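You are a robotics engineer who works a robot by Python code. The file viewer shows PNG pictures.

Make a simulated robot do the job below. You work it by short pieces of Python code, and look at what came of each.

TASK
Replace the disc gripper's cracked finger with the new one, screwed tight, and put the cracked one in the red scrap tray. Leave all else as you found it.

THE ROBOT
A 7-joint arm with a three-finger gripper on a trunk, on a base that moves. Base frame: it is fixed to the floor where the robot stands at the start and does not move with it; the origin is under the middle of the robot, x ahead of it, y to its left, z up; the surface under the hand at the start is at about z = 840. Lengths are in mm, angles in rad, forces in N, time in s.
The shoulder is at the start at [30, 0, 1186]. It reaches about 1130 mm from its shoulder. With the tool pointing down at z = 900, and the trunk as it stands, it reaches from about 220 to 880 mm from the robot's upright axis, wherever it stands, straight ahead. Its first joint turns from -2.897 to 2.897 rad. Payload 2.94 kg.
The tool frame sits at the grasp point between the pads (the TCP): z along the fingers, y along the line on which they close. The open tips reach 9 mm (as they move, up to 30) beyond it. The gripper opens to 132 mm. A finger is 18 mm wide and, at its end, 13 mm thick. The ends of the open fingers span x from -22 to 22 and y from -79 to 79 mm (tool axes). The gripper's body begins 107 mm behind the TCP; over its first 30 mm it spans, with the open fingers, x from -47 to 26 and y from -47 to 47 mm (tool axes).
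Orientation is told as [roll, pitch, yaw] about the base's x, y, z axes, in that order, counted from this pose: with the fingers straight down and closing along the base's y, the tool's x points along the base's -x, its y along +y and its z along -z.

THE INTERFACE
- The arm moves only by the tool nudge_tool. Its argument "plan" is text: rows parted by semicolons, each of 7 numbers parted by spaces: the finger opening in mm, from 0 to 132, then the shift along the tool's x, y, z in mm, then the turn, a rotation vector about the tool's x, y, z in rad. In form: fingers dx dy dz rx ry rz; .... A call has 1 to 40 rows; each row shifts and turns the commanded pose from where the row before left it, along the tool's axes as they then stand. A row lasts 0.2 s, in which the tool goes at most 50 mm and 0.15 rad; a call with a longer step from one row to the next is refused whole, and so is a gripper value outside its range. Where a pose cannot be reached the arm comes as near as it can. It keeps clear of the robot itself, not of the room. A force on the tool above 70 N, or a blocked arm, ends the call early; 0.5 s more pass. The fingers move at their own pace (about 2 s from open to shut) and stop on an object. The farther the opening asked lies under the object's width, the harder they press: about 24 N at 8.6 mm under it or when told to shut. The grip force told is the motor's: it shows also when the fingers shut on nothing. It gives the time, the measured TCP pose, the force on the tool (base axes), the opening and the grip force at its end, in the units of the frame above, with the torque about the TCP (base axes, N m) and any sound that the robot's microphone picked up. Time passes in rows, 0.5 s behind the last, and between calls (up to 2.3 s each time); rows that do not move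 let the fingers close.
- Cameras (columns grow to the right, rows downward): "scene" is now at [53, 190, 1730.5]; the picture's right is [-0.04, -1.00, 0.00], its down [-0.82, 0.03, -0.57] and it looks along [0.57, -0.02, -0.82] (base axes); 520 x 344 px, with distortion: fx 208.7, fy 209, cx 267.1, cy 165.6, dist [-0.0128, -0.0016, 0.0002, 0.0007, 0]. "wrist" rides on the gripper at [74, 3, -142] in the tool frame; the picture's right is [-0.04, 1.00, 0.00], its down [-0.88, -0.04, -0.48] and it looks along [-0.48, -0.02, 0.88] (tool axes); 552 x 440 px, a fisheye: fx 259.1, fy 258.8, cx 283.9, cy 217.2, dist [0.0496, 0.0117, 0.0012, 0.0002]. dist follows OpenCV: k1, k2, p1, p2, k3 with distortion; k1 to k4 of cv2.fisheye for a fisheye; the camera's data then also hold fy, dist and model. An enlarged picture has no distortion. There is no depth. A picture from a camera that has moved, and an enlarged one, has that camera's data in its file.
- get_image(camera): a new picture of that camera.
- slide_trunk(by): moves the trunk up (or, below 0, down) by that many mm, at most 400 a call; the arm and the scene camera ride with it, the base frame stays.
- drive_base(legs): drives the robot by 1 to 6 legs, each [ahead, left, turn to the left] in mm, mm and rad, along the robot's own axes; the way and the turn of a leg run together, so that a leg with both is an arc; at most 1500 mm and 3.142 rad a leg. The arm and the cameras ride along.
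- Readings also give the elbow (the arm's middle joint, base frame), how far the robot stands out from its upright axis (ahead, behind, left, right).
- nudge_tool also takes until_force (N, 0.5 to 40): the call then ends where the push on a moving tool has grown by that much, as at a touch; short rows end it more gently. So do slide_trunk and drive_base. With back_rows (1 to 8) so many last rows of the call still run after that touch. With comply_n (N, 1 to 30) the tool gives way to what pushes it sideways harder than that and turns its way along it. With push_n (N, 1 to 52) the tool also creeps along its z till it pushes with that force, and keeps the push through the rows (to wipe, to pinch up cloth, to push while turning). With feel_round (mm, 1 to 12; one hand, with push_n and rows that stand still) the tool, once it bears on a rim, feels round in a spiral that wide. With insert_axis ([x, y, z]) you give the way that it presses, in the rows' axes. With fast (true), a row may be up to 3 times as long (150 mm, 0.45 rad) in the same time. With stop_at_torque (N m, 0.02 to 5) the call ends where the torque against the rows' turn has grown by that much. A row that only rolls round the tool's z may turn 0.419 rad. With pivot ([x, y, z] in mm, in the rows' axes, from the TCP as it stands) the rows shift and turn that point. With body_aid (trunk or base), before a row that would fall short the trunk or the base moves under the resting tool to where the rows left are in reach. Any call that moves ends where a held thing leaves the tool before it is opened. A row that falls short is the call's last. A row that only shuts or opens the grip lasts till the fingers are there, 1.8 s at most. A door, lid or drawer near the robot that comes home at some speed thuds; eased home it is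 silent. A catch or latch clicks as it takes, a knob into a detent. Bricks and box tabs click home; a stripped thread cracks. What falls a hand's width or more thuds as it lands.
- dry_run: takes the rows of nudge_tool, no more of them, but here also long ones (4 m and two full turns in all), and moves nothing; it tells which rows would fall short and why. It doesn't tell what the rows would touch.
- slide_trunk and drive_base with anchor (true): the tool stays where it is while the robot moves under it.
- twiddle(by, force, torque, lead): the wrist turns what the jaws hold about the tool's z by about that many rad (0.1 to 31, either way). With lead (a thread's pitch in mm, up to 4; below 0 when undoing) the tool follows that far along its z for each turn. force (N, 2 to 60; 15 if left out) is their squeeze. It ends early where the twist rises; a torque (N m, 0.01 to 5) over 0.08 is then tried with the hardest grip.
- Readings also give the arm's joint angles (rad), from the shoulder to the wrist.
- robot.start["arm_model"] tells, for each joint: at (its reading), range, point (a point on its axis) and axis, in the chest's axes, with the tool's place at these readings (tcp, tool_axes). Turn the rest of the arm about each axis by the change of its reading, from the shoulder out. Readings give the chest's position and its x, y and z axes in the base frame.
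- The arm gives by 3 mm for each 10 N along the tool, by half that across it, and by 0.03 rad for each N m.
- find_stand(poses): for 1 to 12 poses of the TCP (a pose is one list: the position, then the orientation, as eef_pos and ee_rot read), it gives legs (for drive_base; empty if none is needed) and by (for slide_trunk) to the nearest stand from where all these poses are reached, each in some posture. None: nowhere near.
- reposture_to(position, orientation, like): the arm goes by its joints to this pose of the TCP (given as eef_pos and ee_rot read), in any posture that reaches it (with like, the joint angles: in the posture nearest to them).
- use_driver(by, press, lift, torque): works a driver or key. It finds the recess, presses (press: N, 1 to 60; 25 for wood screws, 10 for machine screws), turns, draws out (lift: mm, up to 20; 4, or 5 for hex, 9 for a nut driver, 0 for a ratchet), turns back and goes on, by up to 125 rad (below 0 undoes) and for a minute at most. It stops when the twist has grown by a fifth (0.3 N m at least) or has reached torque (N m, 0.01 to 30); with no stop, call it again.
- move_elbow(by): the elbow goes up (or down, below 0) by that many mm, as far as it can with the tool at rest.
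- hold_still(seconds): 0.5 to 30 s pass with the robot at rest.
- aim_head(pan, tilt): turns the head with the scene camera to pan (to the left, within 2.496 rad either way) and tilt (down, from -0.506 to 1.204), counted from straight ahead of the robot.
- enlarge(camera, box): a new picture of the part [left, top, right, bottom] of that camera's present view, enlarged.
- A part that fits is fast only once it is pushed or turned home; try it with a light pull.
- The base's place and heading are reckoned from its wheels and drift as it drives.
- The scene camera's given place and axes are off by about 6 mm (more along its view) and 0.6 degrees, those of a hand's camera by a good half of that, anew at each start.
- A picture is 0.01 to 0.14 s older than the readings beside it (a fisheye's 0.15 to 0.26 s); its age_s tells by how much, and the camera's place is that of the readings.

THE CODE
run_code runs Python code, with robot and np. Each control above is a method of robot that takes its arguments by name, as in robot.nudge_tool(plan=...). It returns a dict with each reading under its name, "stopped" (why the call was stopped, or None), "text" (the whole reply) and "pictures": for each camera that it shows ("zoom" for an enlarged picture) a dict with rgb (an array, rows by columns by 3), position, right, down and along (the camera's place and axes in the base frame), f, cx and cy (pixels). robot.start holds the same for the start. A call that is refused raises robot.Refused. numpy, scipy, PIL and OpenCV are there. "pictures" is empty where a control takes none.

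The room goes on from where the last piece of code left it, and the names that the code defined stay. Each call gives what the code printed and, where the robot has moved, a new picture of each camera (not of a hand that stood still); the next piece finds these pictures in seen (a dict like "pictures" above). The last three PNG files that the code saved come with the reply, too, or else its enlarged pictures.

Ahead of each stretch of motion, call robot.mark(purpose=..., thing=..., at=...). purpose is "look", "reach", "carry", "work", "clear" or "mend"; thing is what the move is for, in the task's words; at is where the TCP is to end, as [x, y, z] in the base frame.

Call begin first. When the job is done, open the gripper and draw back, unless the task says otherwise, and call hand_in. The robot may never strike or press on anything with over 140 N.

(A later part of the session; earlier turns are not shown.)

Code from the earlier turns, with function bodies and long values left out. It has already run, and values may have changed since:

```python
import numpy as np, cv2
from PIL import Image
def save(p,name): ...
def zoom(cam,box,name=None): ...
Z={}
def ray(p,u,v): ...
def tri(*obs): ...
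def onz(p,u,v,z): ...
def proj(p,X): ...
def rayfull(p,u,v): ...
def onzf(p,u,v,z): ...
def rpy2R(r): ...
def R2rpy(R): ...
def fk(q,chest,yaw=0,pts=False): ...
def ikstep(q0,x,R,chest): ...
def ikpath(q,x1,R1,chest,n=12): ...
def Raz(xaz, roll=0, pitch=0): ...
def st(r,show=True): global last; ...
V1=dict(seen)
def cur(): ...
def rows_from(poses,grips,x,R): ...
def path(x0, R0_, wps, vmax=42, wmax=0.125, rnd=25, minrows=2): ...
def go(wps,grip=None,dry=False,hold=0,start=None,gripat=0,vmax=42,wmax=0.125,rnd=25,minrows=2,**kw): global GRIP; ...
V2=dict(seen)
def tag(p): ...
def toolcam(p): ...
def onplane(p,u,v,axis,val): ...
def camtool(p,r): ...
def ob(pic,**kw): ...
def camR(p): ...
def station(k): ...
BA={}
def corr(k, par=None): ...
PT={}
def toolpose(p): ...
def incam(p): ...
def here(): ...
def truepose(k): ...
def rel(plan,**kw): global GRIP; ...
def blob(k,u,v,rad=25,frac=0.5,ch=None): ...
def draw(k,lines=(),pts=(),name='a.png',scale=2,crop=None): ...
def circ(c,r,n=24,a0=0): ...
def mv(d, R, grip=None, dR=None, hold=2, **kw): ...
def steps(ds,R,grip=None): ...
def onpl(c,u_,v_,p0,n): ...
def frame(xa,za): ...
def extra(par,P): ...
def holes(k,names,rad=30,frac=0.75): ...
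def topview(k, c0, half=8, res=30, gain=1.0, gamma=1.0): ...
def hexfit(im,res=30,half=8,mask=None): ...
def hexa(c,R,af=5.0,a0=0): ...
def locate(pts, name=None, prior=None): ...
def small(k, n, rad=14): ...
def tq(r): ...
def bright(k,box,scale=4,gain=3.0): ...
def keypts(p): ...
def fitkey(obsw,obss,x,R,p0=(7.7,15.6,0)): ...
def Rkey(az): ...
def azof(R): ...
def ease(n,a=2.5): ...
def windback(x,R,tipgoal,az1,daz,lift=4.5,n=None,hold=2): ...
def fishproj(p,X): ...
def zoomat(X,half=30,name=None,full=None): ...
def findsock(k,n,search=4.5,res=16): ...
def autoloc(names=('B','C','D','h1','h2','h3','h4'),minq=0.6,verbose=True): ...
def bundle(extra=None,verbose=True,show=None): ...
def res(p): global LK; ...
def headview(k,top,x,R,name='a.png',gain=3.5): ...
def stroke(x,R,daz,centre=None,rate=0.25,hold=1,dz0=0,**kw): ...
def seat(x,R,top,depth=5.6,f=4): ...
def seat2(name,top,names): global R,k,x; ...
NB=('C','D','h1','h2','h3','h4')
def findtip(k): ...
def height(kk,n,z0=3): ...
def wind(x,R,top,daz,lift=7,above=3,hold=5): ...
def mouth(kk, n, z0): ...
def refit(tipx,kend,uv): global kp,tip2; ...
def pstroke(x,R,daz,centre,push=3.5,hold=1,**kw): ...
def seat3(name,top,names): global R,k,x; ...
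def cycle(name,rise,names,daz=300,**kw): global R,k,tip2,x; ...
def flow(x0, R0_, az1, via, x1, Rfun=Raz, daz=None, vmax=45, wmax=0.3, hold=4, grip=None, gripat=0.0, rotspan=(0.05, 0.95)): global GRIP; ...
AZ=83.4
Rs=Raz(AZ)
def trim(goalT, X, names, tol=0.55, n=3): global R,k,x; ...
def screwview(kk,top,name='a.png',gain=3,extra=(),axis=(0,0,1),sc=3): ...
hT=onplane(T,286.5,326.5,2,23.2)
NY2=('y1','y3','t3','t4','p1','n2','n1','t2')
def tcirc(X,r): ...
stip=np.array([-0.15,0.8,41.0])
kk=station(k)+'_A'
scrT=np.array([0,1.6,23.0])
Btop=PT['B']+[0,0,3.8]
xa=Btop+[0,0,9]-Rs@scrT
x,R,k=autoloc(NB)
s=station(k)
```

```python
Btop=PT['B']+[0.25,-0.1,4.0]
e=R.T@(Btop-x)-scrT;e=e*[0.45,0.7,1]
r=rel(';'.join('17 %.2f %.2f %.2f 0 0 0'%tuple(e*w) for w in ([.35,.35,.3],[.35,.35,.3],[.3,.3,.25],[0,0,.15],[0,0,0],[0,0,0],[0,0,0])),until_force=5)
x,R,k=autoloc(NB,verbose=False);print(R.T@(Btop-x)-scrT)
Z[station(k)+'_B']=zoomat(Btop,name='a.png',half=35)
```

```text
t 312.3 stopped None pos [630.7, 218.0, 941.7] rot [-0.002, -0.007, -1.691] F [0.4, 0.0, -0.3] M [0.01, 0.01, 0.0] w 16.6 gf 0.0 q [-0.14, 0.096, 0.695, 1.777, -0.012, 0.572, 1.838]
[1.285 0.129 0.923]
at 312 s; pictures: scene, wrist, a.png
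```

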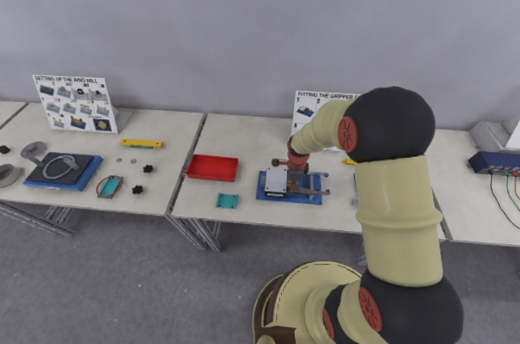

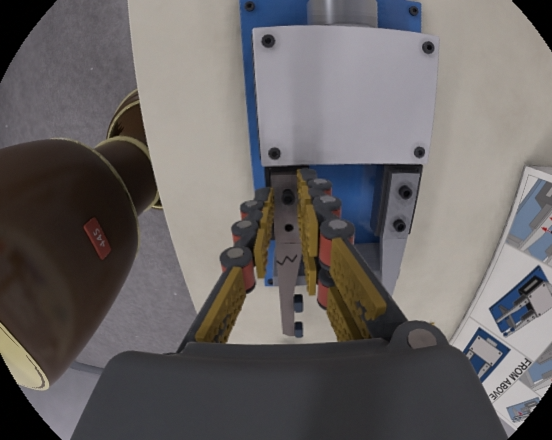

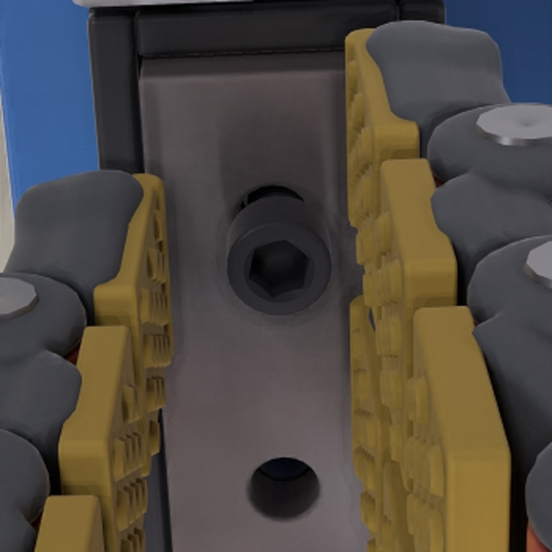

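```python
r=rel('17 0.4 0 0.3 0 0 0;17 0.4 0 0.3 0 0 0;17 0.3 0 0.2 0 0 0;4 0 0 0 0 0 0;4 0 0 0 0 0 0;4 0 0 0 0 0 0')
x,R,k=autoloc(NB,verbose=False);print(R.T@(Btop-x)-scrT);Z[station(k)+'_B']=zoom('wrist',[257,160,317,220],'b.png')
F=R.T@np.array(last['contact_force']);print(F)
if 5<last['grip_width']<8:
    robot.mark(purpose='carry',thing="second screw of the cracked finger",at=list(PT['y1']+[0,0,7]-Rs@scrT))
    r=rel('4 %.2f %.2f -0.5 0 0 0;4 0 0 -1.5 0 0 0;4 0 0 -2 0 0 0;4 0 0 -3 0 0 0;4 0 0 -4 0 0 0;4 0 0 -5 0 0 0;4 0 0 -4 0 0 0'%tuple(np.clip(F[:2]*0.15,-.6,.6)),until_force=5)
    x,R,k=autoloc(NB,verbose=False);kk=station(k)+'_A';Z[kk]=zoom('wrist',[257,160,317,220]);screwview(kk,hT,axis=(-.043,-.05,1))
```

```text
t 314.4 stopped None pos [630.6, 221.1, 941.3] rot [-0.004, -0.01, -1.69] F [-2.3, -0.2, 0.9] M [-0.02, 0.09, 0.0] w 6.0 gf 5.2 q [-0.143, 0.101, 0.693, 1.772, -0.014, 0.578, 1.841]
[ 0.28  -0.322  0.486]
[-0.474 -2.264 -0.889]
t 316.3 stopped None pos [629.9, 220.5, 960.4] rot [-0.003, -0.009, -1.69] F [-0.6, 0.7, -0.4] M [0.02, -0.03, -0.01] w 6.0 gf 4.8 q [-0.145, 0.072, 0.675, 1.784, -0.012, 0.611, 1.843]
at 316 s; pictures: scene, wrist, b.png, a.png
```

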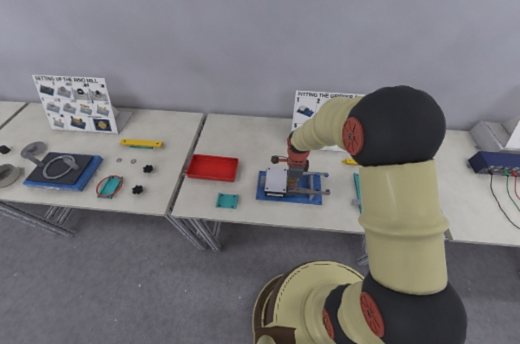

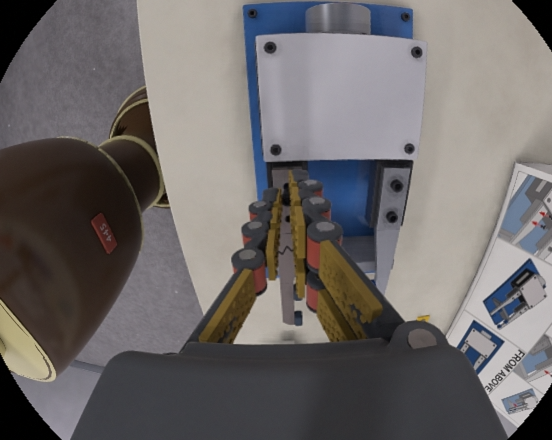

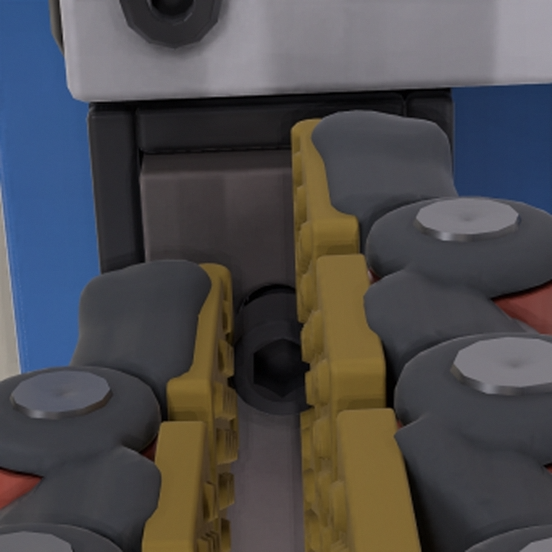

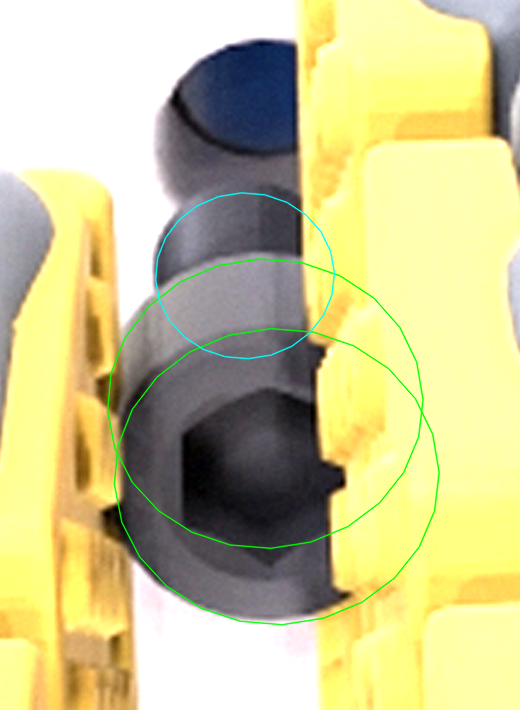

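```python
stip=np.array([0.05,0.85,41.0])
xg=PT['y1']+[0,0,3.5]-Rs@stip
r=flow(x,R,AZ,[x+[5,-25,12],np.array([745,20,965]),xg+[-3,6,30]],xg,vmax=42)
NY1=('y3','t3','t4','n2','n1','t2','t1','p1')
x,R,k=autoloc(NY1);print(x+R@stip-PT['y1'],azof(R))
for i in range(2):
    r=st(robot.hold_still(seconds=0.6));x,R,k=autoloc(NY1,verbose=False);print(x+R@stip-PT['y1'])
kk=station(k)+'_A';Z[kk]=zoom('wrist',[257,160,317,220])
screwview(kk,hT,gain=1.6,extra=[tcirc(PT['y1'],3.5)],axis=(-.03,-.048,1))
```

```text
t 320.8 stopped None pos [818.6, -115.1, 899.7] rot [-0.001, 0.0, -1.688] F [0.5, 0.2, 0.0] M [-0.02, 0.04, -0.04] w 6.0 gf 5.0 q [0.387, 0.688, 0.469, 1.127, 0.0, 0.852, 1.3]
[('y3', 0.82, 0.2, 0.2), ('t3', 0.98, 0.0, -0.2), ('t4', 0.97, 0.8, 0.2), ('n2', 0.65, 0.3, 1.0), ('n1', 0.64, -0.0, 1.0), ('t2', 1.0, -0.7, 0.5), ('t1', 0.99, -1.0, -0.0)]
loc w86 [-1.023 -0.989  0.082] [ 3.197 -1.838  1.682] res mm [0.18 0.15 0.53 0.32 0.37 0.14 0.23]
[-1.665  0.117  1.723] 83.46835718362422
t 321.4 stopped None pos [817.9, -114.5, 898.5] rot [-0.001, 0.0, -1.688] F [0.3, 0.0, -0.3] M [0.0, 0.02, 0.01] w 6.0 gf 4.5 q [0.387, 0.688, 0.469, 1.127, 0.0, 0.85, 1.3]
[-1.585  0.726  2.24 ]
t 322.0 stopped None pos [817.9, -114.5, 898.6] rot [-0.003, 0.0, -1.688] F [0.4, 0.1, -0.2] M [-0.01, 0.0, 0.03] w 6.0 gf 4.3 q [0.387, 0.688, 0.469, 1.127, 0.0, 0.85, 1.3]
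[-1.63   0.778  2.364]
at 322 s; pictures: scene, wrist, a.png
```

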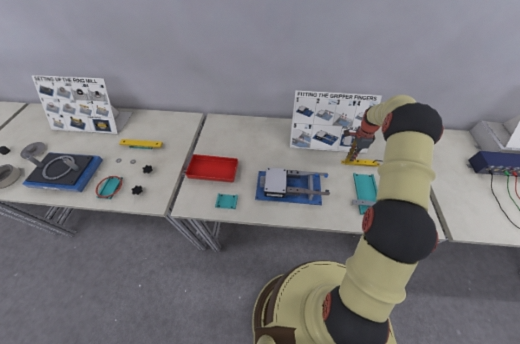

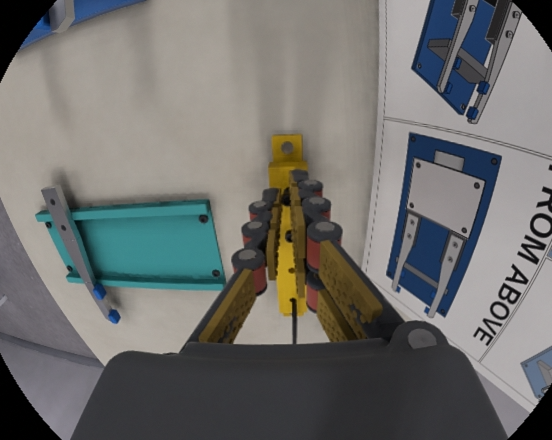

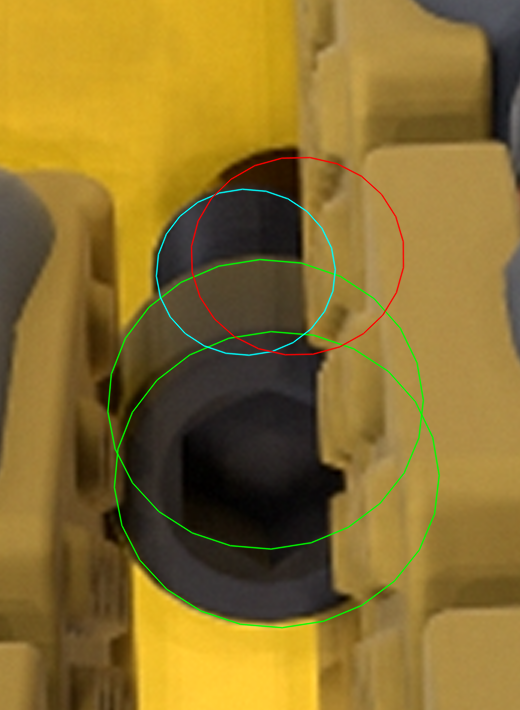

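```python
r=rel(steps([[0.5,-0.15,0],[0.5,-0.15,-0.2],[0.35,-0.1,-0.3],[0,0,-0.5],[0,0,-0.7],[0,0,-0.7],[0,0,-0.8],[0,0,-1.2],[0,0,-2],[0,0,-2.5],[0,0,-2],[0,0,-1.2]],R),until_force=2.5)
x,R,k=autoloc(NY1,verbose=False);print(x+R@stip-PT['y1'],azof(R))
kk=station(k)+'_A';Z[kk]=zoom('wrist',[257,160,317,220])
screwview(kk,hT,gain=1.6,extra=[tcirc(PT['y1'],3.5)],axis=(-.03,-.048,1))
```

```text
t 324.7 stopped None pos [821.4, -114.9, 886.9] rot [-0.003, 0.0, -1.688] F [-1.0, -0.5, -0.7] M [0.05, 0.01, 0.01] w 6.0 gf 4.3 q [0.386, 0.709, 0.471, 1.115, 0.0, 0.843, 1.302]
[ 0.867  0.559 -6.722] 83.46448193996545
at 325 s; pictures: scene, wrist, a.png
```

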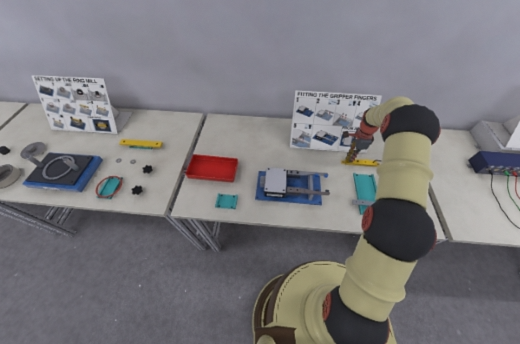

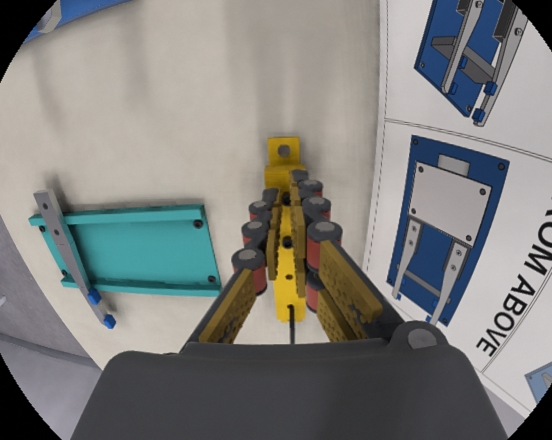

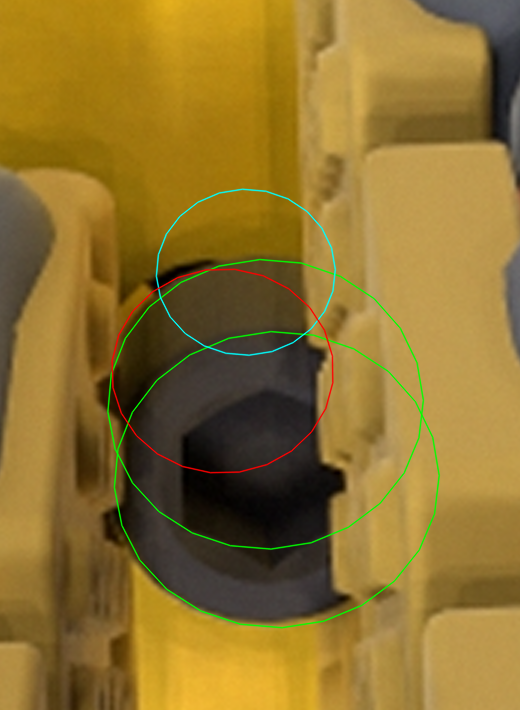

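```python
r=rel('4 0 -0.3 1.2 0 0 0;4 0 -0.2 1.2 0 0 0',until_force=3)
robot.mark(purpose='clear',thing="second screw of the cracked finger",at=list(x+[0,0,25]))
r=rel('17 0 0 0 0 0 0;17 0 0 0 0 0 0')
Z['w90_A']=zoom('wrist',[257,160,317,220],'b.png')
def plan_view(k,c0,az,lx,ly,res=5,gain=1.0):
    # level plane through c0; picture right = direction az reversed... u along az, v to its left
    c=corr(k);ea=np.array([np.cos(np.radians(az)),np.sin(np.radians(az)),0]);eb=np.array([-ea[1],ea[0],0])
    U,V=np.meshgrid(np.arange(lx[0],lx[1],1/res),np.arange(ly[1],ly[0],-1/res));X=c0+U[...,None]*ea+V[...,None]*eb
    d=(X-c['position'])@camR(c);mx=(d[...,0]/d[...,2]*c['f']+c['cx']).astype(np.float32);my=(d[...,1]/d[...,2]*c['f']+c['cy']).astype(np.float32)
    im=np.clip(cv2.remap(Z[k]['rgb'].astype(np.uint8),mx,my,cv2.INTER_CUBIC)*gain,0,255).astype(np.uint8)
    for a in range(int(np.ceil(lx[0]/10))*10,int(lx[1]),10):
        u=int((a-lx[0])*res);cv2.line(im,(u,0),(u,8),(255,255,0),1);cv2.putText(im,str(a),(u-10,20),0,0.35,(255,255,0))
    for b in range(int(np.ceil(ly[0]/10))*10,int(ly[1]),10):
        v=int((ly[1]-b)*res);cv2.line(im,(0,v),(8,v),(255,255,0),1);cv2.putText(im,str(b),(10,v+4),0,0.35,(255,255,0))
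    return im
azF=np.degrees(np.arctan2(*(PT['B']-PT['A'])[[1,0]]));azN=np.degrees(np.arctan2(*(PT['n2']-PT['n1'])[[1,0]]));print(azF,azN)
Image.fromarray(np.vstack([plan_view('w1_fix',PT['A']-[0,0,6],azF,(-150,60),(-35,30),gain=1.4),plan_view('w_new',PT['n1'],azN,(-150,60),(-35,30),gain=1.2)])).save('a.png')
```

```text
t 325.5 stopped None pos [819.6, -113.9, 885.3] rot [-0.003, 0.0, -1.688] F [0.8, 0.6, 0.1] M [0.01, -0.03, 0.03] w 6.0 gf 5.2 q [0.387, 0.709, 0.473, 1.117, 0.0, 0.838, 1.3]
t 326.4 stopped None pos [819.8, -114.0, 885.5] rot [-0.003, 0.005, -1.689] F [-0.5, -0.5, -0.3] M [-0.03, 0.01, -0.07] w 16.9 gf 0.1 q [0.389, 0.712, 0.471, 1.114, 0.007, 0.843, 1.295]
83.43700978858938 84.35502509213109
at 326 s; pictures: scene, wrist, b.png, a.png
```

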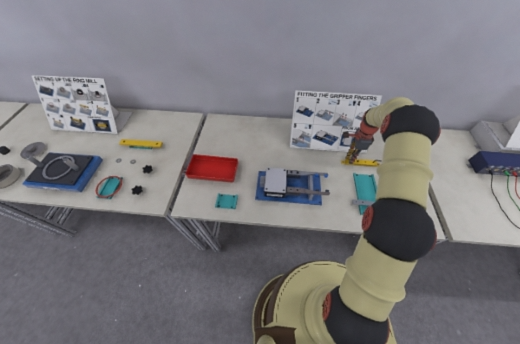

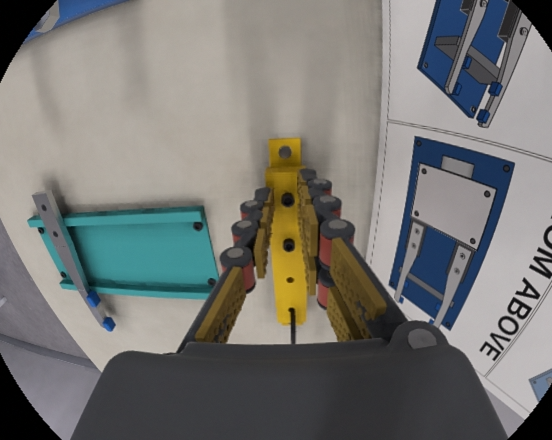

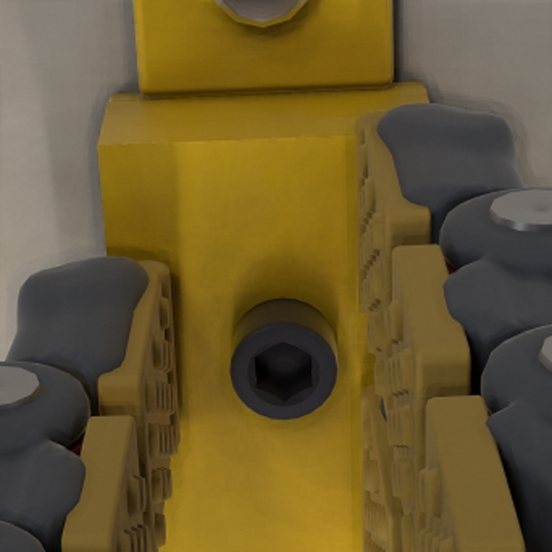

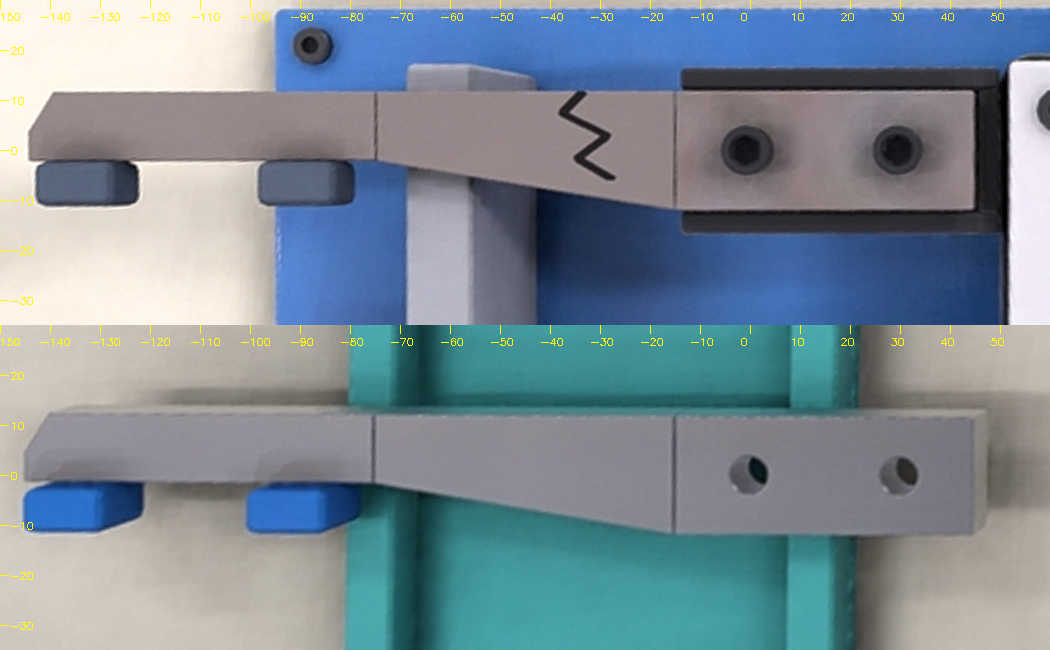

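```python
def loc2(o,az,u,v,z=0): 
    a=np.radians(az);return np.array(o,float)+[u*np.cos(a)-v*np.sin(a),u*np.sin(a)+v*np.cos(a),z]
Z['w1_full']=V1['wrist'];Z['w2_full']=V2['wrist']
def trif(*obs):
    A=np.zeros((3,3));b=np.zeros(3)
    for k_,u_,v_ in obs:
        o,d=rayfull(corr(k_),u_,v_);M=np.eye(3)-np.outer(d,d);A+=M;b+=M@o
    return np.linalg.solve(A,b)
TR_=[trif(('w1_full',*a),('w2_full',*b)) for a,b in [((427,137),(181,157)),((522,160),(197,322)),((503,215),(138,310))]];print(TR_)
ftop=PT['A'][2]-6
gC=loc2(PT['A']-[0,0,6],azF,-40.2,3.15);Rf=Raz(azF-9.8)
xa=gC+[0,0,28-6.5+16]
robot.mark(purpose='reach',thing="cracked finger",at=list(gC+[0,0,21.5]))
x,R=here()
r=flow(x,R,azF-9.8,[x+[0,0,18],x+[-14,25,52],np.array([680,50,975]),xa+[4,-10,18]],xa,vmax=42,grip=31,gripat=0.2,hold=6)
NF=('C','D','h1','h2','h3','h4','p1','p2')
x,R,k=autoloc(NF);print(R.T@(gC-x),azof(R));s=station(k)
Z[s+'_seat']=zoom('wrist',[225,85,345,235],'a.png')
```

```text
[array([710.898, 486.657, 845.818]), array([730.03 , 678.134, 899.376]), array([856.352, 693.53 , 880.796])]
t 330.9 stopped None pos [622.9, 148.0, 943.1] rot [0.0, 0.0, -1.853] F [0.5, -0.1, -0.4] M [0.0, -0.01, 0.01] w 30.8 gf 0.3 q [0.012, 0.068, 0.703, 1.808, 0.003, 0.559, 1.838]
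[('C', 0.88, -0.3, -0.6), ('D', 0.87, -0.3, -1.0), ('h1', 0.92, 0.8, -1.7), ('h3', 1.0, -0.4, -1.3), ('p1', 0.99, 0.8, -0.5)]
loc w90 [-0.69   0.893  1.842] [ 1.844 -1.06  -0.467] res mm [0.15 0.06 0.21 0.08 0.1 ]
[-1.138 -2.223 35.186] 73.90600552702429
at 331 s; pictures: scene, wrist, a.png
```

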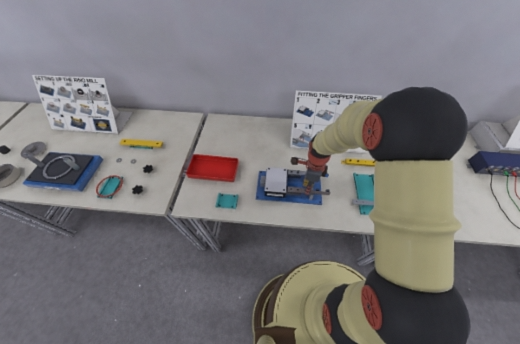

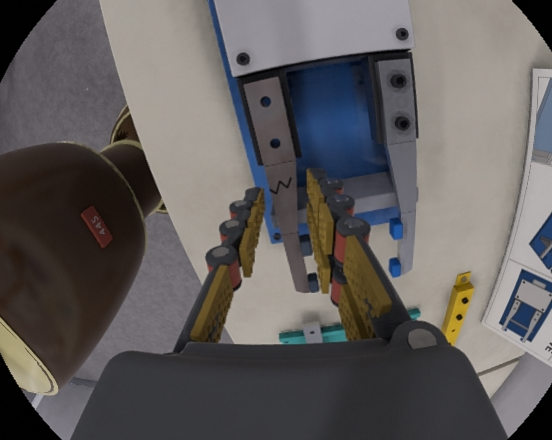

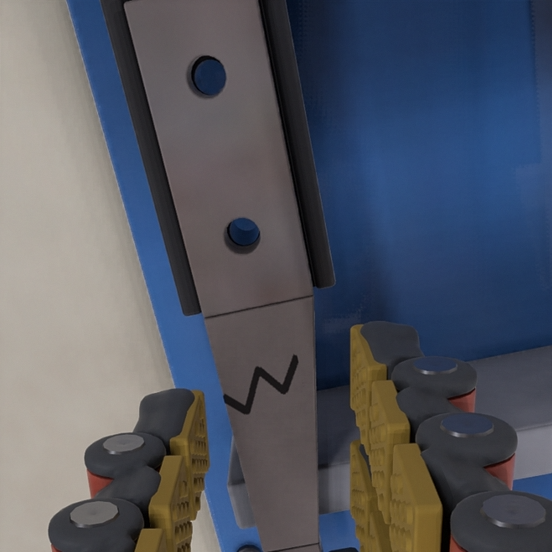

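```python
Z[s+'_seat2']=zoom('wrist',[230,62,310,172],'b.png')
r=rel('31 0 -0.7 4 0 0 0;31 0 -0.7 4 0 0 0;31 0 -0.3 3 0 0 0;31 0 0 1.5 0 0 0;31 0 0 1 0 0 0;31 0 0 1 0 0 0;31 0 0 1 0 0 0;31 0 0 1 0 0 0;31 0 0 1 0 0 0;31 0 0 1 0 0 0',until_force=3)
x,R,k=autoloc(NF,verbose=False);print(R.T@(gC-x),azof(R));s=station(k)
Z[s+'_seat']=zoom('wrist',[225,85,345,235],'a.png')
T=incam(Z[s+'_seat'])
```

```text
t 332.9 stopped stopped in row 7: the force on the tool changed by as much as was asked; the commanded pose now lies on the row's line, as far along as the tool got pos [620.3, 149.7, 929.9] rot [0.002, 0.0, -1.853] F [-1.0, 0.5, 1.9] M [-0.06, -0.02, 0.0] w 30.8 gf 0.1 q [0.01, 0.084, 0.717, 1.805, 0.002, 0.529, 1.84]
[ 0.297 -0.464 21.565] 73.90351078863858
at 333 s; pictures: scene, wrist, b.png, a.png
```

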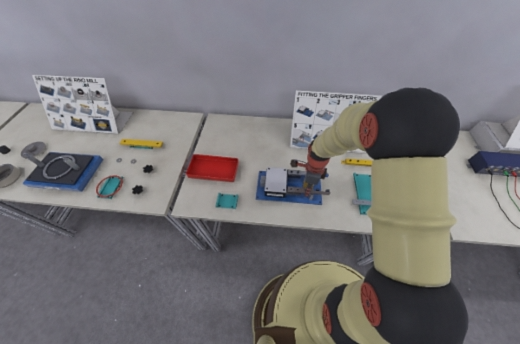

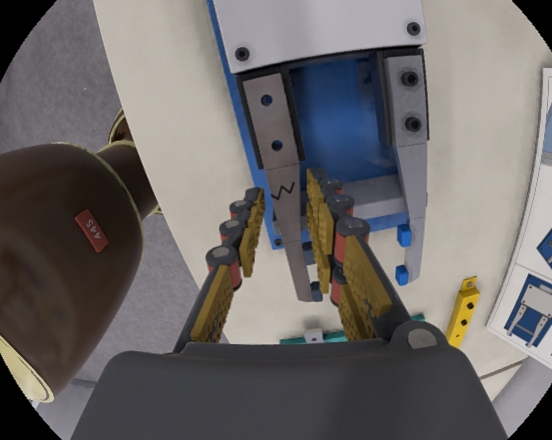

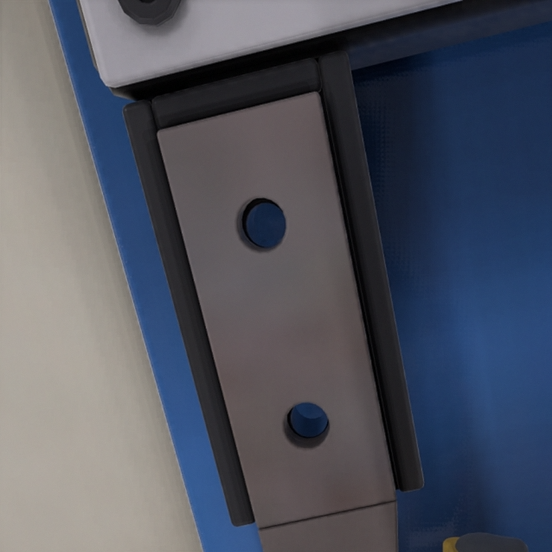

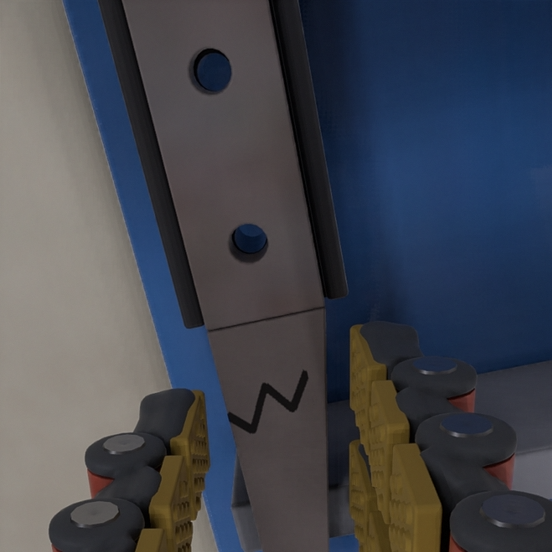

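```python
r=rel('31 0 -0.2 -1.5 0 0 0;12 0 0 0 0 0 0;12 0 0 0 0 0 0;12 0 0 0 0 0 0')
x,R,k=autoloc(NF,verbose=False);print(R.T@(gC-x),azof(R));s=station(k);SEATREF=(s,x,R,cur())
Z[s+'_seat2']=zoom('wrist',[230,62,310,172],'b.png');Z[s+'_seat']=zoom('wrist',[225,85,345,235],'a.png')
print('holes in tool',R.T@(PT['A']-[0,0,6]-x),R.T@(PT['B']-[0,0,6]-x))
```

```text
t 334.3 stopped None pos [620.4, 150.1, 930.9] rot [0.0, -0.002, -1.853] F [-0.1, -0.5, -0.5] M [0.01, -0.02, 0.01] w 21.0 gf 21.5 q [0.009, 0.082, 0.717, 1.806, -0.002, 0.532, 1.843]
[-0.112 -0.281 22.266] 73.97661965640066
holes in tool [40.059 -3.782 22.331] [69.616 -8.707 22.424]
at 334 s; pictures: scene, wrist, b.png, a.png
```

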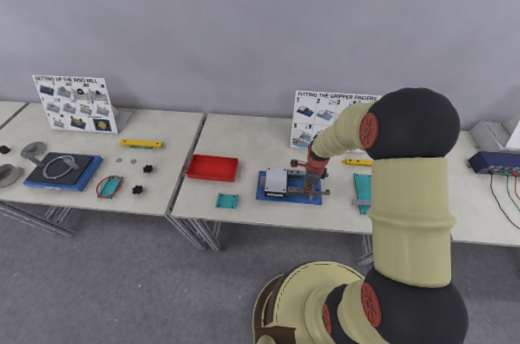

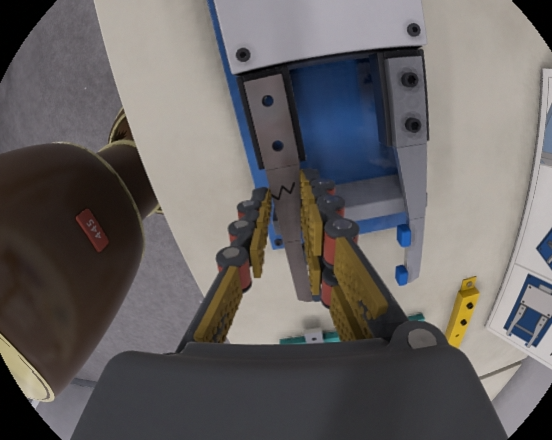

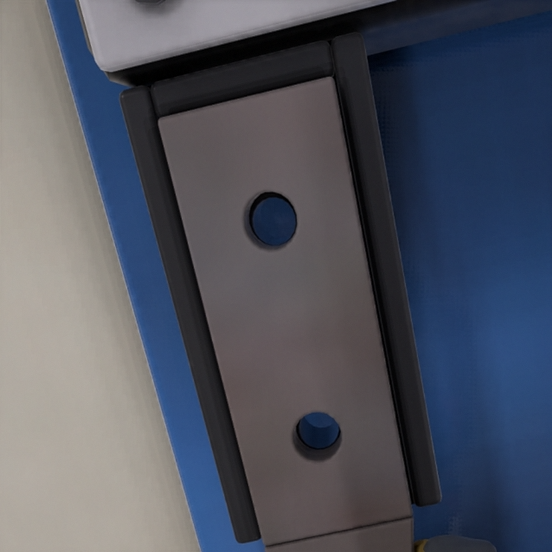

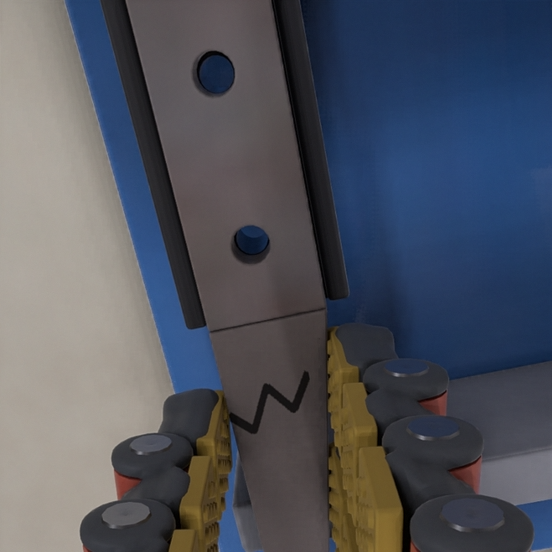

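```python
def trim2(*obs):
    A=np.zeros((3,3));b=np.zeros(3)
    for k_,u_,v_ in obs:
        c=corr(k_);o,d=(rayfull if 'model' in c else ray)(c,u_,v_);M=np.eye(3)-np.outer(d,d);A+=M;b+=M@o
    return np.linalg.solve(A,b)
Z['s91_tray']=zoom('scene',[180,145,246,189],'a.png');BA['s91']=np.zeros(6)
print(trim2(('s_key',324,153),('w2_full',181,158)),trim2(('s_key',84,127),('w2_full',204,322)),trim2(('s_key',352,53),('w2_full',86,168)),trim2(('s_key',133,35),('w2_full',138,310)))
Image.fromarray(cv2.resize(V2['wrist']['rgb'][140:340,60:240].astype(np.uint8),None,fx=4,fy=4,interpolation=cv2.INTER_CUBIC)).save('b.png')
```

```text
[693.335 477.915 880.241] [757.183 728.534 857.233] [844.666 471.105 863.732] [861.26  697.427 877.801]
at 334 s; pictures: a.png, b.png
```

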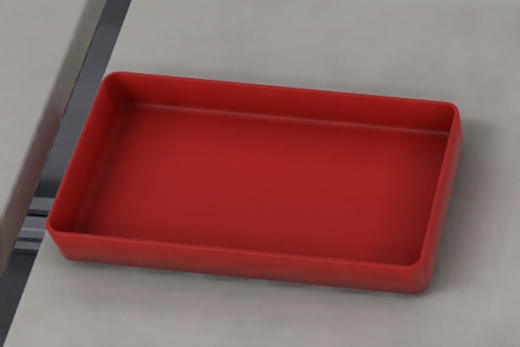

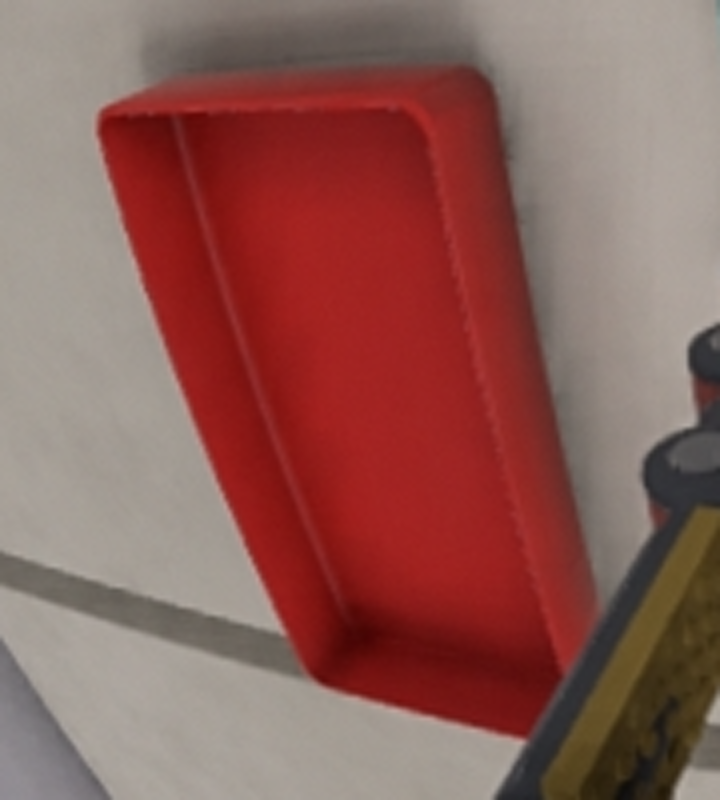

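```python
cs=[trim2(('s91_tray',*a),('w2_full',60+b[0]/4,140+b[1]/4)) for a,b in [((420,266),(425,108)),((457,104),(103,113)),((106,73),(315,683))]];print(cs)
zr=np.mean([c_[2] for c_ in cs]);c=corr('s91_tray');cs=[onz(c,*a,zr) for a in [(421,267),(458,103),(105,72),(47,229)]];print(cs)
TC=np.mean(cs,0);azT=np.degrees(np.arctan2(*((cs[3]+cs[2]-cs[0]-cs[1])[[1,0]])));print(TC,azT,np.linalg.norm(cs[3]-cs[0]),np.linalg.norm(cs[1]-cs[0]))
xt=loc2([TC[0],TC[1],0],azT,10,0)
robot.mark(purpose='carry',thing="cracked finger",at=[xt[0],xt[1],875])
r=rel('12 0 0 -1.5 0 0 0;12 0 0 -2.5 0 0 0;12 0 0 -3 0 0 0;12 0 0 -4 0 0 0;12 0 0 -5 0 0 0;12 0 0 -5 0 0 0',until_force=8)
x,R,k=autoloc(NF,verbose=False);print(R.T@(gC-x),azof(R));s=station(k)
Z[s+'_seat2']=zoom('wrist',[230,62,310,172],'b.png');Z['s93_f']=zoom('scene',[275,168,335,208],'a.png')
```

```text
[array([717.01 , 487.971, 865.267]), array([842.633, 470.881, 865.55 ]), array([866.665, 703.832, 874.003])]
[array([714.7, 485.7, 868.3]), array([841.4, 469.8, 868.3]), array([872.4, 706.9, 868.3]), array([747.7, 720.9, 868.3])]
[794.05  595.825 868.3  ] 82.28301990161737 237.50376839115626 127.69377431965891
t 335.9 stopped None pos [618.4, 150.1, 952.5] rot [0.002, 0.0, -1.853] F [0.3, 0.3, -1.1] M [-0.02, 0.01, 0.01] w 21.0 gf 21.2 q [0.01, 0.045, 0.695, 1.824, 0.0, 0.572, 1.841]
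[ 0.592  0.865 40.75 ] 73.9049254690263
at 336 s; pictures: scene, wrist, b.png, a.png
```

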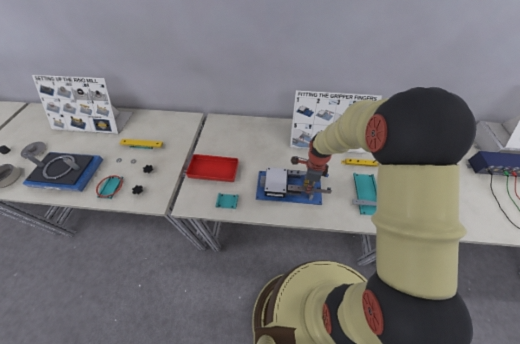

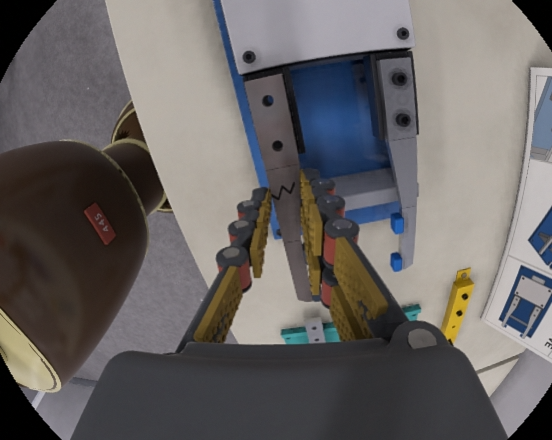

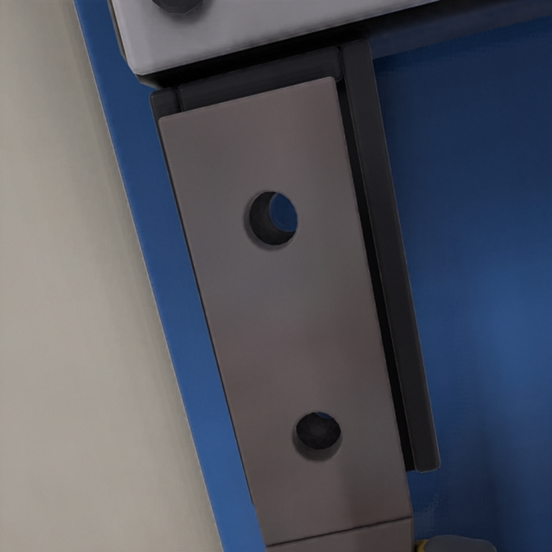

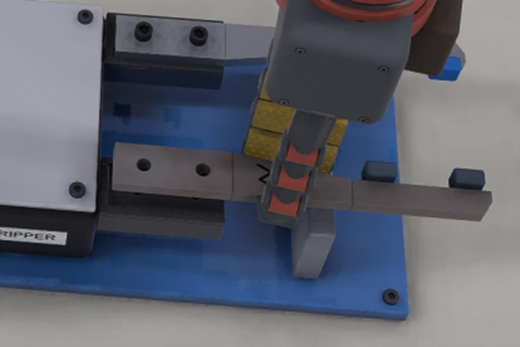

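```python
xt=loc2([TC[0],TC[1],0],azT,10,10);xt[2]=893
r=flow(x,R,azT-9.8,[x+[8,25,28],np.array([700,390,985]),xt+[-6,-18,45]],xt,vmax=42,hold=2)
Z['s94_tray']=zoom('scene',[180,145,246,189],'a.png')
```

```text
t 339.6 stopped None pos [787.6, 607.6, 894.0] rot [-0.001, -0.005, -1.88] F [0.2, -0.3, -2.1] M [0.04, -0.03, -0.04] w 21.0 gf 21.6 q [-0.628, 0.88, 0.361, 0.913, -0.003, 0.984, 2.51]
at 340 s; pictures: scene, wrist, a.png
```

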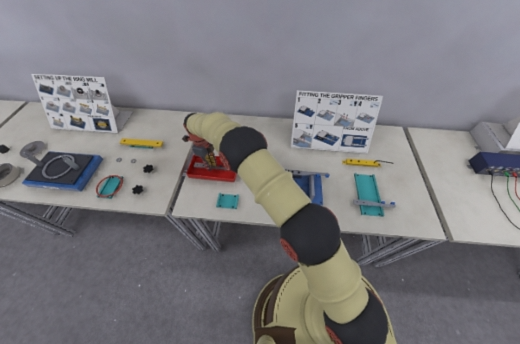

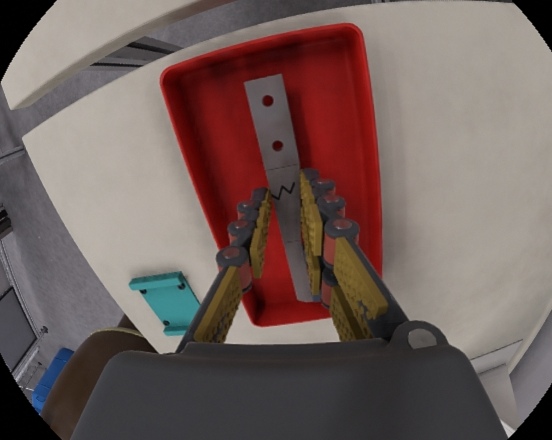

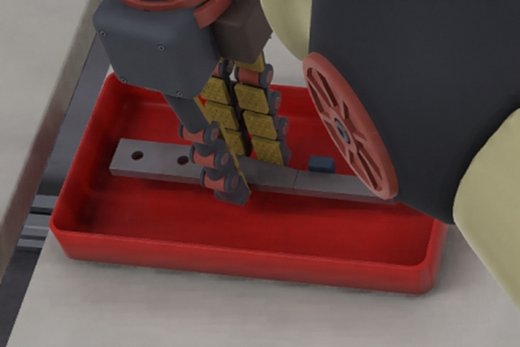

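```python
r=rel('12 1 0 5 0 0 0;12 1 0 5 0 0 0;12 1 0 4 0 0 0;12 0 0 2 0 0 0;12 0 0 2 0 0 0;12 0 0 2 0 0 0;12 0 0 2 0 0 0;12 0 0 2 0 0 0',until_force=3)
if r['stopped']:
    robot.mark(purpose='clear',thing="cracked finger",at=list(np.array(last['eef_pos'])+[0,0,50]))
    r=rel('31 0 0 0 0 0 0;31 0 0 0 0 0 0')
```

```text
t 341.9 stopped stopped in row 8: the force on the tool changed by as much as was asked; the commanded pose now lies on the row's line, as far along as the tool got pos [790.1, 610.6, 874.6] rot [-0.001, -0.005, -1.88] F [-0.1, 0.2, -0.8] M [-0.05, -0.03, 0.01] w 21.0 gf 21.4 q [-0.632, 0.92, 0.358, 0.888, -0.003, 0.972, 2.512]
t 343.6 stopped None pos [788.8, 609.4, 875.7] rot [0.001, -0.008, -1.88] F [0.0, 0.3, 0.5] M [0.03, 0.03, 0.02] w 30.9 gf 0.1 q [-0.632, 0.916, 0.36, 0.89, -0.003, 0.972, 2.512]
at 344 s; pictures: scene, wrist
```

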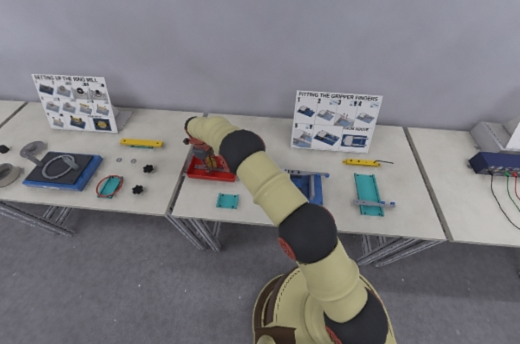

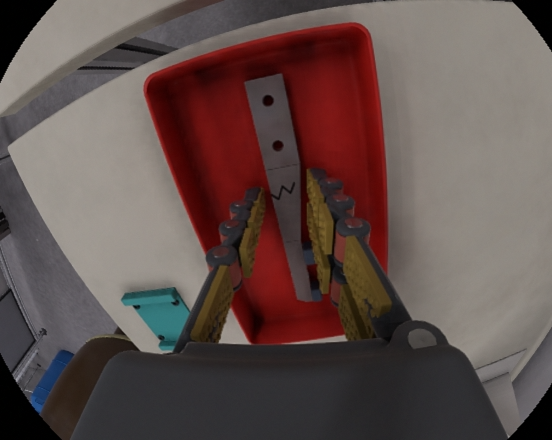

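```python
x,R=here()
gN=loc2(PT['n1'],azN,-40.2,3.15);xa=gN+[0,0,22.5+15]
robot.mark(purpose='reach',thing="new finger",at=list(gN+[0,0,22.5]))
r=flow(x,R,azN-9.8,[x+[0,0,30],x+[-20,-50,85],np.array([650,230,1000]),np.array([590,-70,970]),xa+[0,6,22]],xa,vmax=46,hold=6)
NN=('n1','n2','t2','t4','t3','t1','p1','y3')
x,R,k=autoloc(NN);print(R.T@(gN-x),azof(R));s=station(k)
Z[s+'_seat']=zoom('wrist',[225,85,345,235],'a.png');Z['s95_f']=zoom('scene',[275,168,335,208],'b.png');Z['s95_tray']=zoom('scene',[180,145,246,189],'c.png')
```

```text
t 350.1 stopped None pos [573.7, -149.9, 895.0] rot [-0.003, 0.005, -1.845] F [-0.1, -0.3, 0.6] M [0.02, -0.01, 0.02] w 30.9 gf 0.0 q [0.639, 0.244, 0.705, 1.651, 0.01, 0.539, 1.197]
[('n1', 0.71, 0.1, 1.3), ('n2', 0.63, 0.5, 1.0), ('t2', 0.95, 0.1, 1.0), ('t4', 1.01, 1.0, 0.2), ('t3', 1.01, 0.2, 0.2), ('t1', 0.54, 0.4, -0.1), ('y3', 0.9, -0.0, 0.3)]
loc w94 [-0.645 -0.896 -0.415] [-0.329 -1.364  3.287] res mm [0.46 0.11 0.11 0.66 0.21 0.15]
[ 0.126  2.377 36.087] 74.44604971078344
at 350 s; pictures: scene, wrist, a.png, b.png, c.png
```

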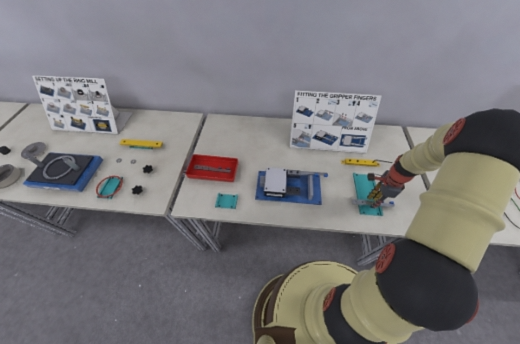

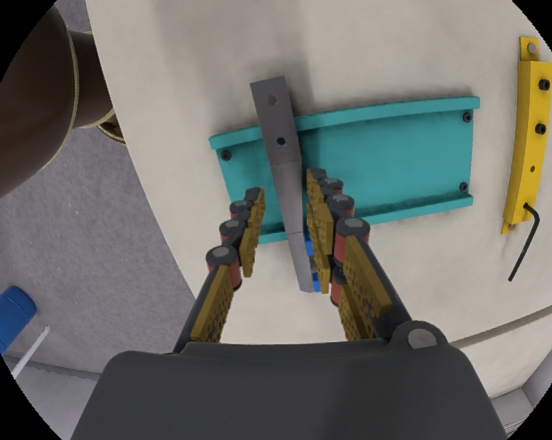

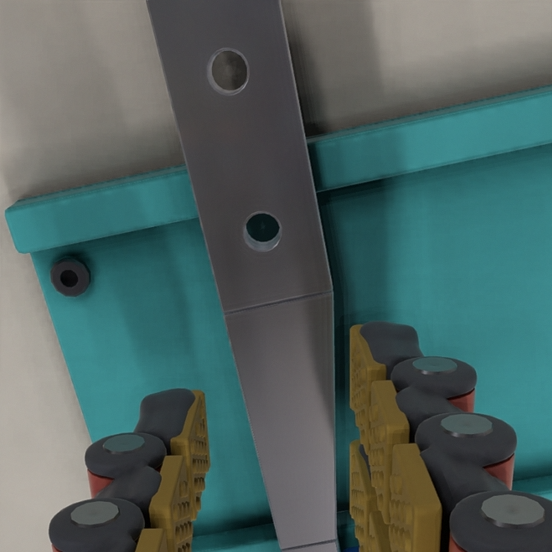

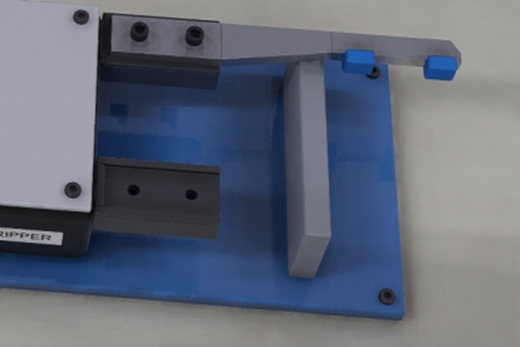

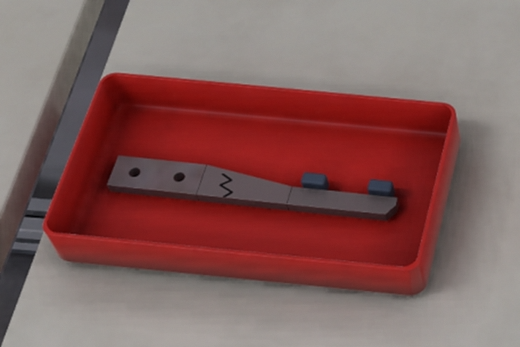

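```python
from scipy.optimize import minimize
from scipy.ndimage import map_coordinates
def outline(rh=3.7,w=12.0,ue=45.0):
    P=[];N=[]
    for uu in np.linspace(-12,42,14):
        for sg in (1,-1): P.append((uu,sg*w));N.append((0,sg))
    for vv in np.linspace(-10,10,10): P.append((ue,vv));N.append((1,0))
    for u0 in (0,30):
        for t in np.radians(np.arange(0,360,20)): P.append((u0+rh*np.cos(t),rh*np.sin(t)));N.append((np.cos(t),np.sin(t)))
    return np.array(P),np.array(N)
def fingpts(p,UV):
    a=p[3];eu=np.array([np.cos(a),np.sin(a),0]);ev=np.array([np.sin(a),-np.cos(a),0]);return p[:3]+UV[:,:1]*eu+UV[:,1:]*ev
def projn(c,X):
    d=(X-c['position'])@camR(c);return d[:,:2]/d[:,2:]*c['f']+[c['cx'],c['cy']]
def fitfinger(kk,p0,name=None,**kw):
    T=incam(Z[kk]);g=np.log(Z[kk]['rgb'].astype(np.float32)+8);P,N=outline(**kw);p=np.array(p0,float)
    for sig,dl in ((4,.6),(2,.3),(1,.15)):
        gs=[cv2.GaussianBlur(g[...,i],(0,0),sig) for i in range(3)]
        def sc(p):
            a=projn(T,fingpts(p,P+dl*N));b=projn(T,fingpts(p,P-dl*N))
            d=np.sqrt(sum((map_coordinates(h,a[:,::-1].T,order=1,mode='nearest')-map_coordinates(h,b[:,::-1].T,order=1,mode='nearest'))**2 for h in gs))
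            return -np.sqrt(d+1e-3).sum()
        p=minimize(sc,p,method='Nelder-Mead',options=dict(initial_simplex=p+np.vstack([np.zeros(4),np.diag([dl,dl,2*dl,dl/40])]),xatol=1e-3,fatol=1e-4)).x
    im=cv2.resize(Z[kk]['rgb'].astype(np.uint8),None,fx=1.5,fy=1.5)
    for q in projn(T,fingpts(p,P)): cv2.circle(im,(int(q[0]*1.5+.75),int(q[1]*1.5+.75)),1,(0,255,0),-1)
    if name: Image.fromarray(im).save(name)
    return p
pref=fitfinger(SEATREF[0]+'_seat2',[40.06,-3.78,22.35,np.radians(-9.5)],'a.png');print('ref',pref[:3],np.degrees(pref[3]))
Z[s+'_seat2']=zoom('wrist',[230,62,310,172]);n1t=R.T@(PT['n1']-x)
pn=fitfinger(s+'_seat2',[*n1t,np.radians(-9.8)],'b.png');print('new',pn[:3],np.degrees(pn[3]),n1t)
```

```text
ref [40.448 -3.715 23.164] -9.356148037333874
new [40.019 -1.681 45.01 ] -9.639934672347668 [40.268 -1.438 36.284]
at 350 s; pictures: a.png, b.png
```

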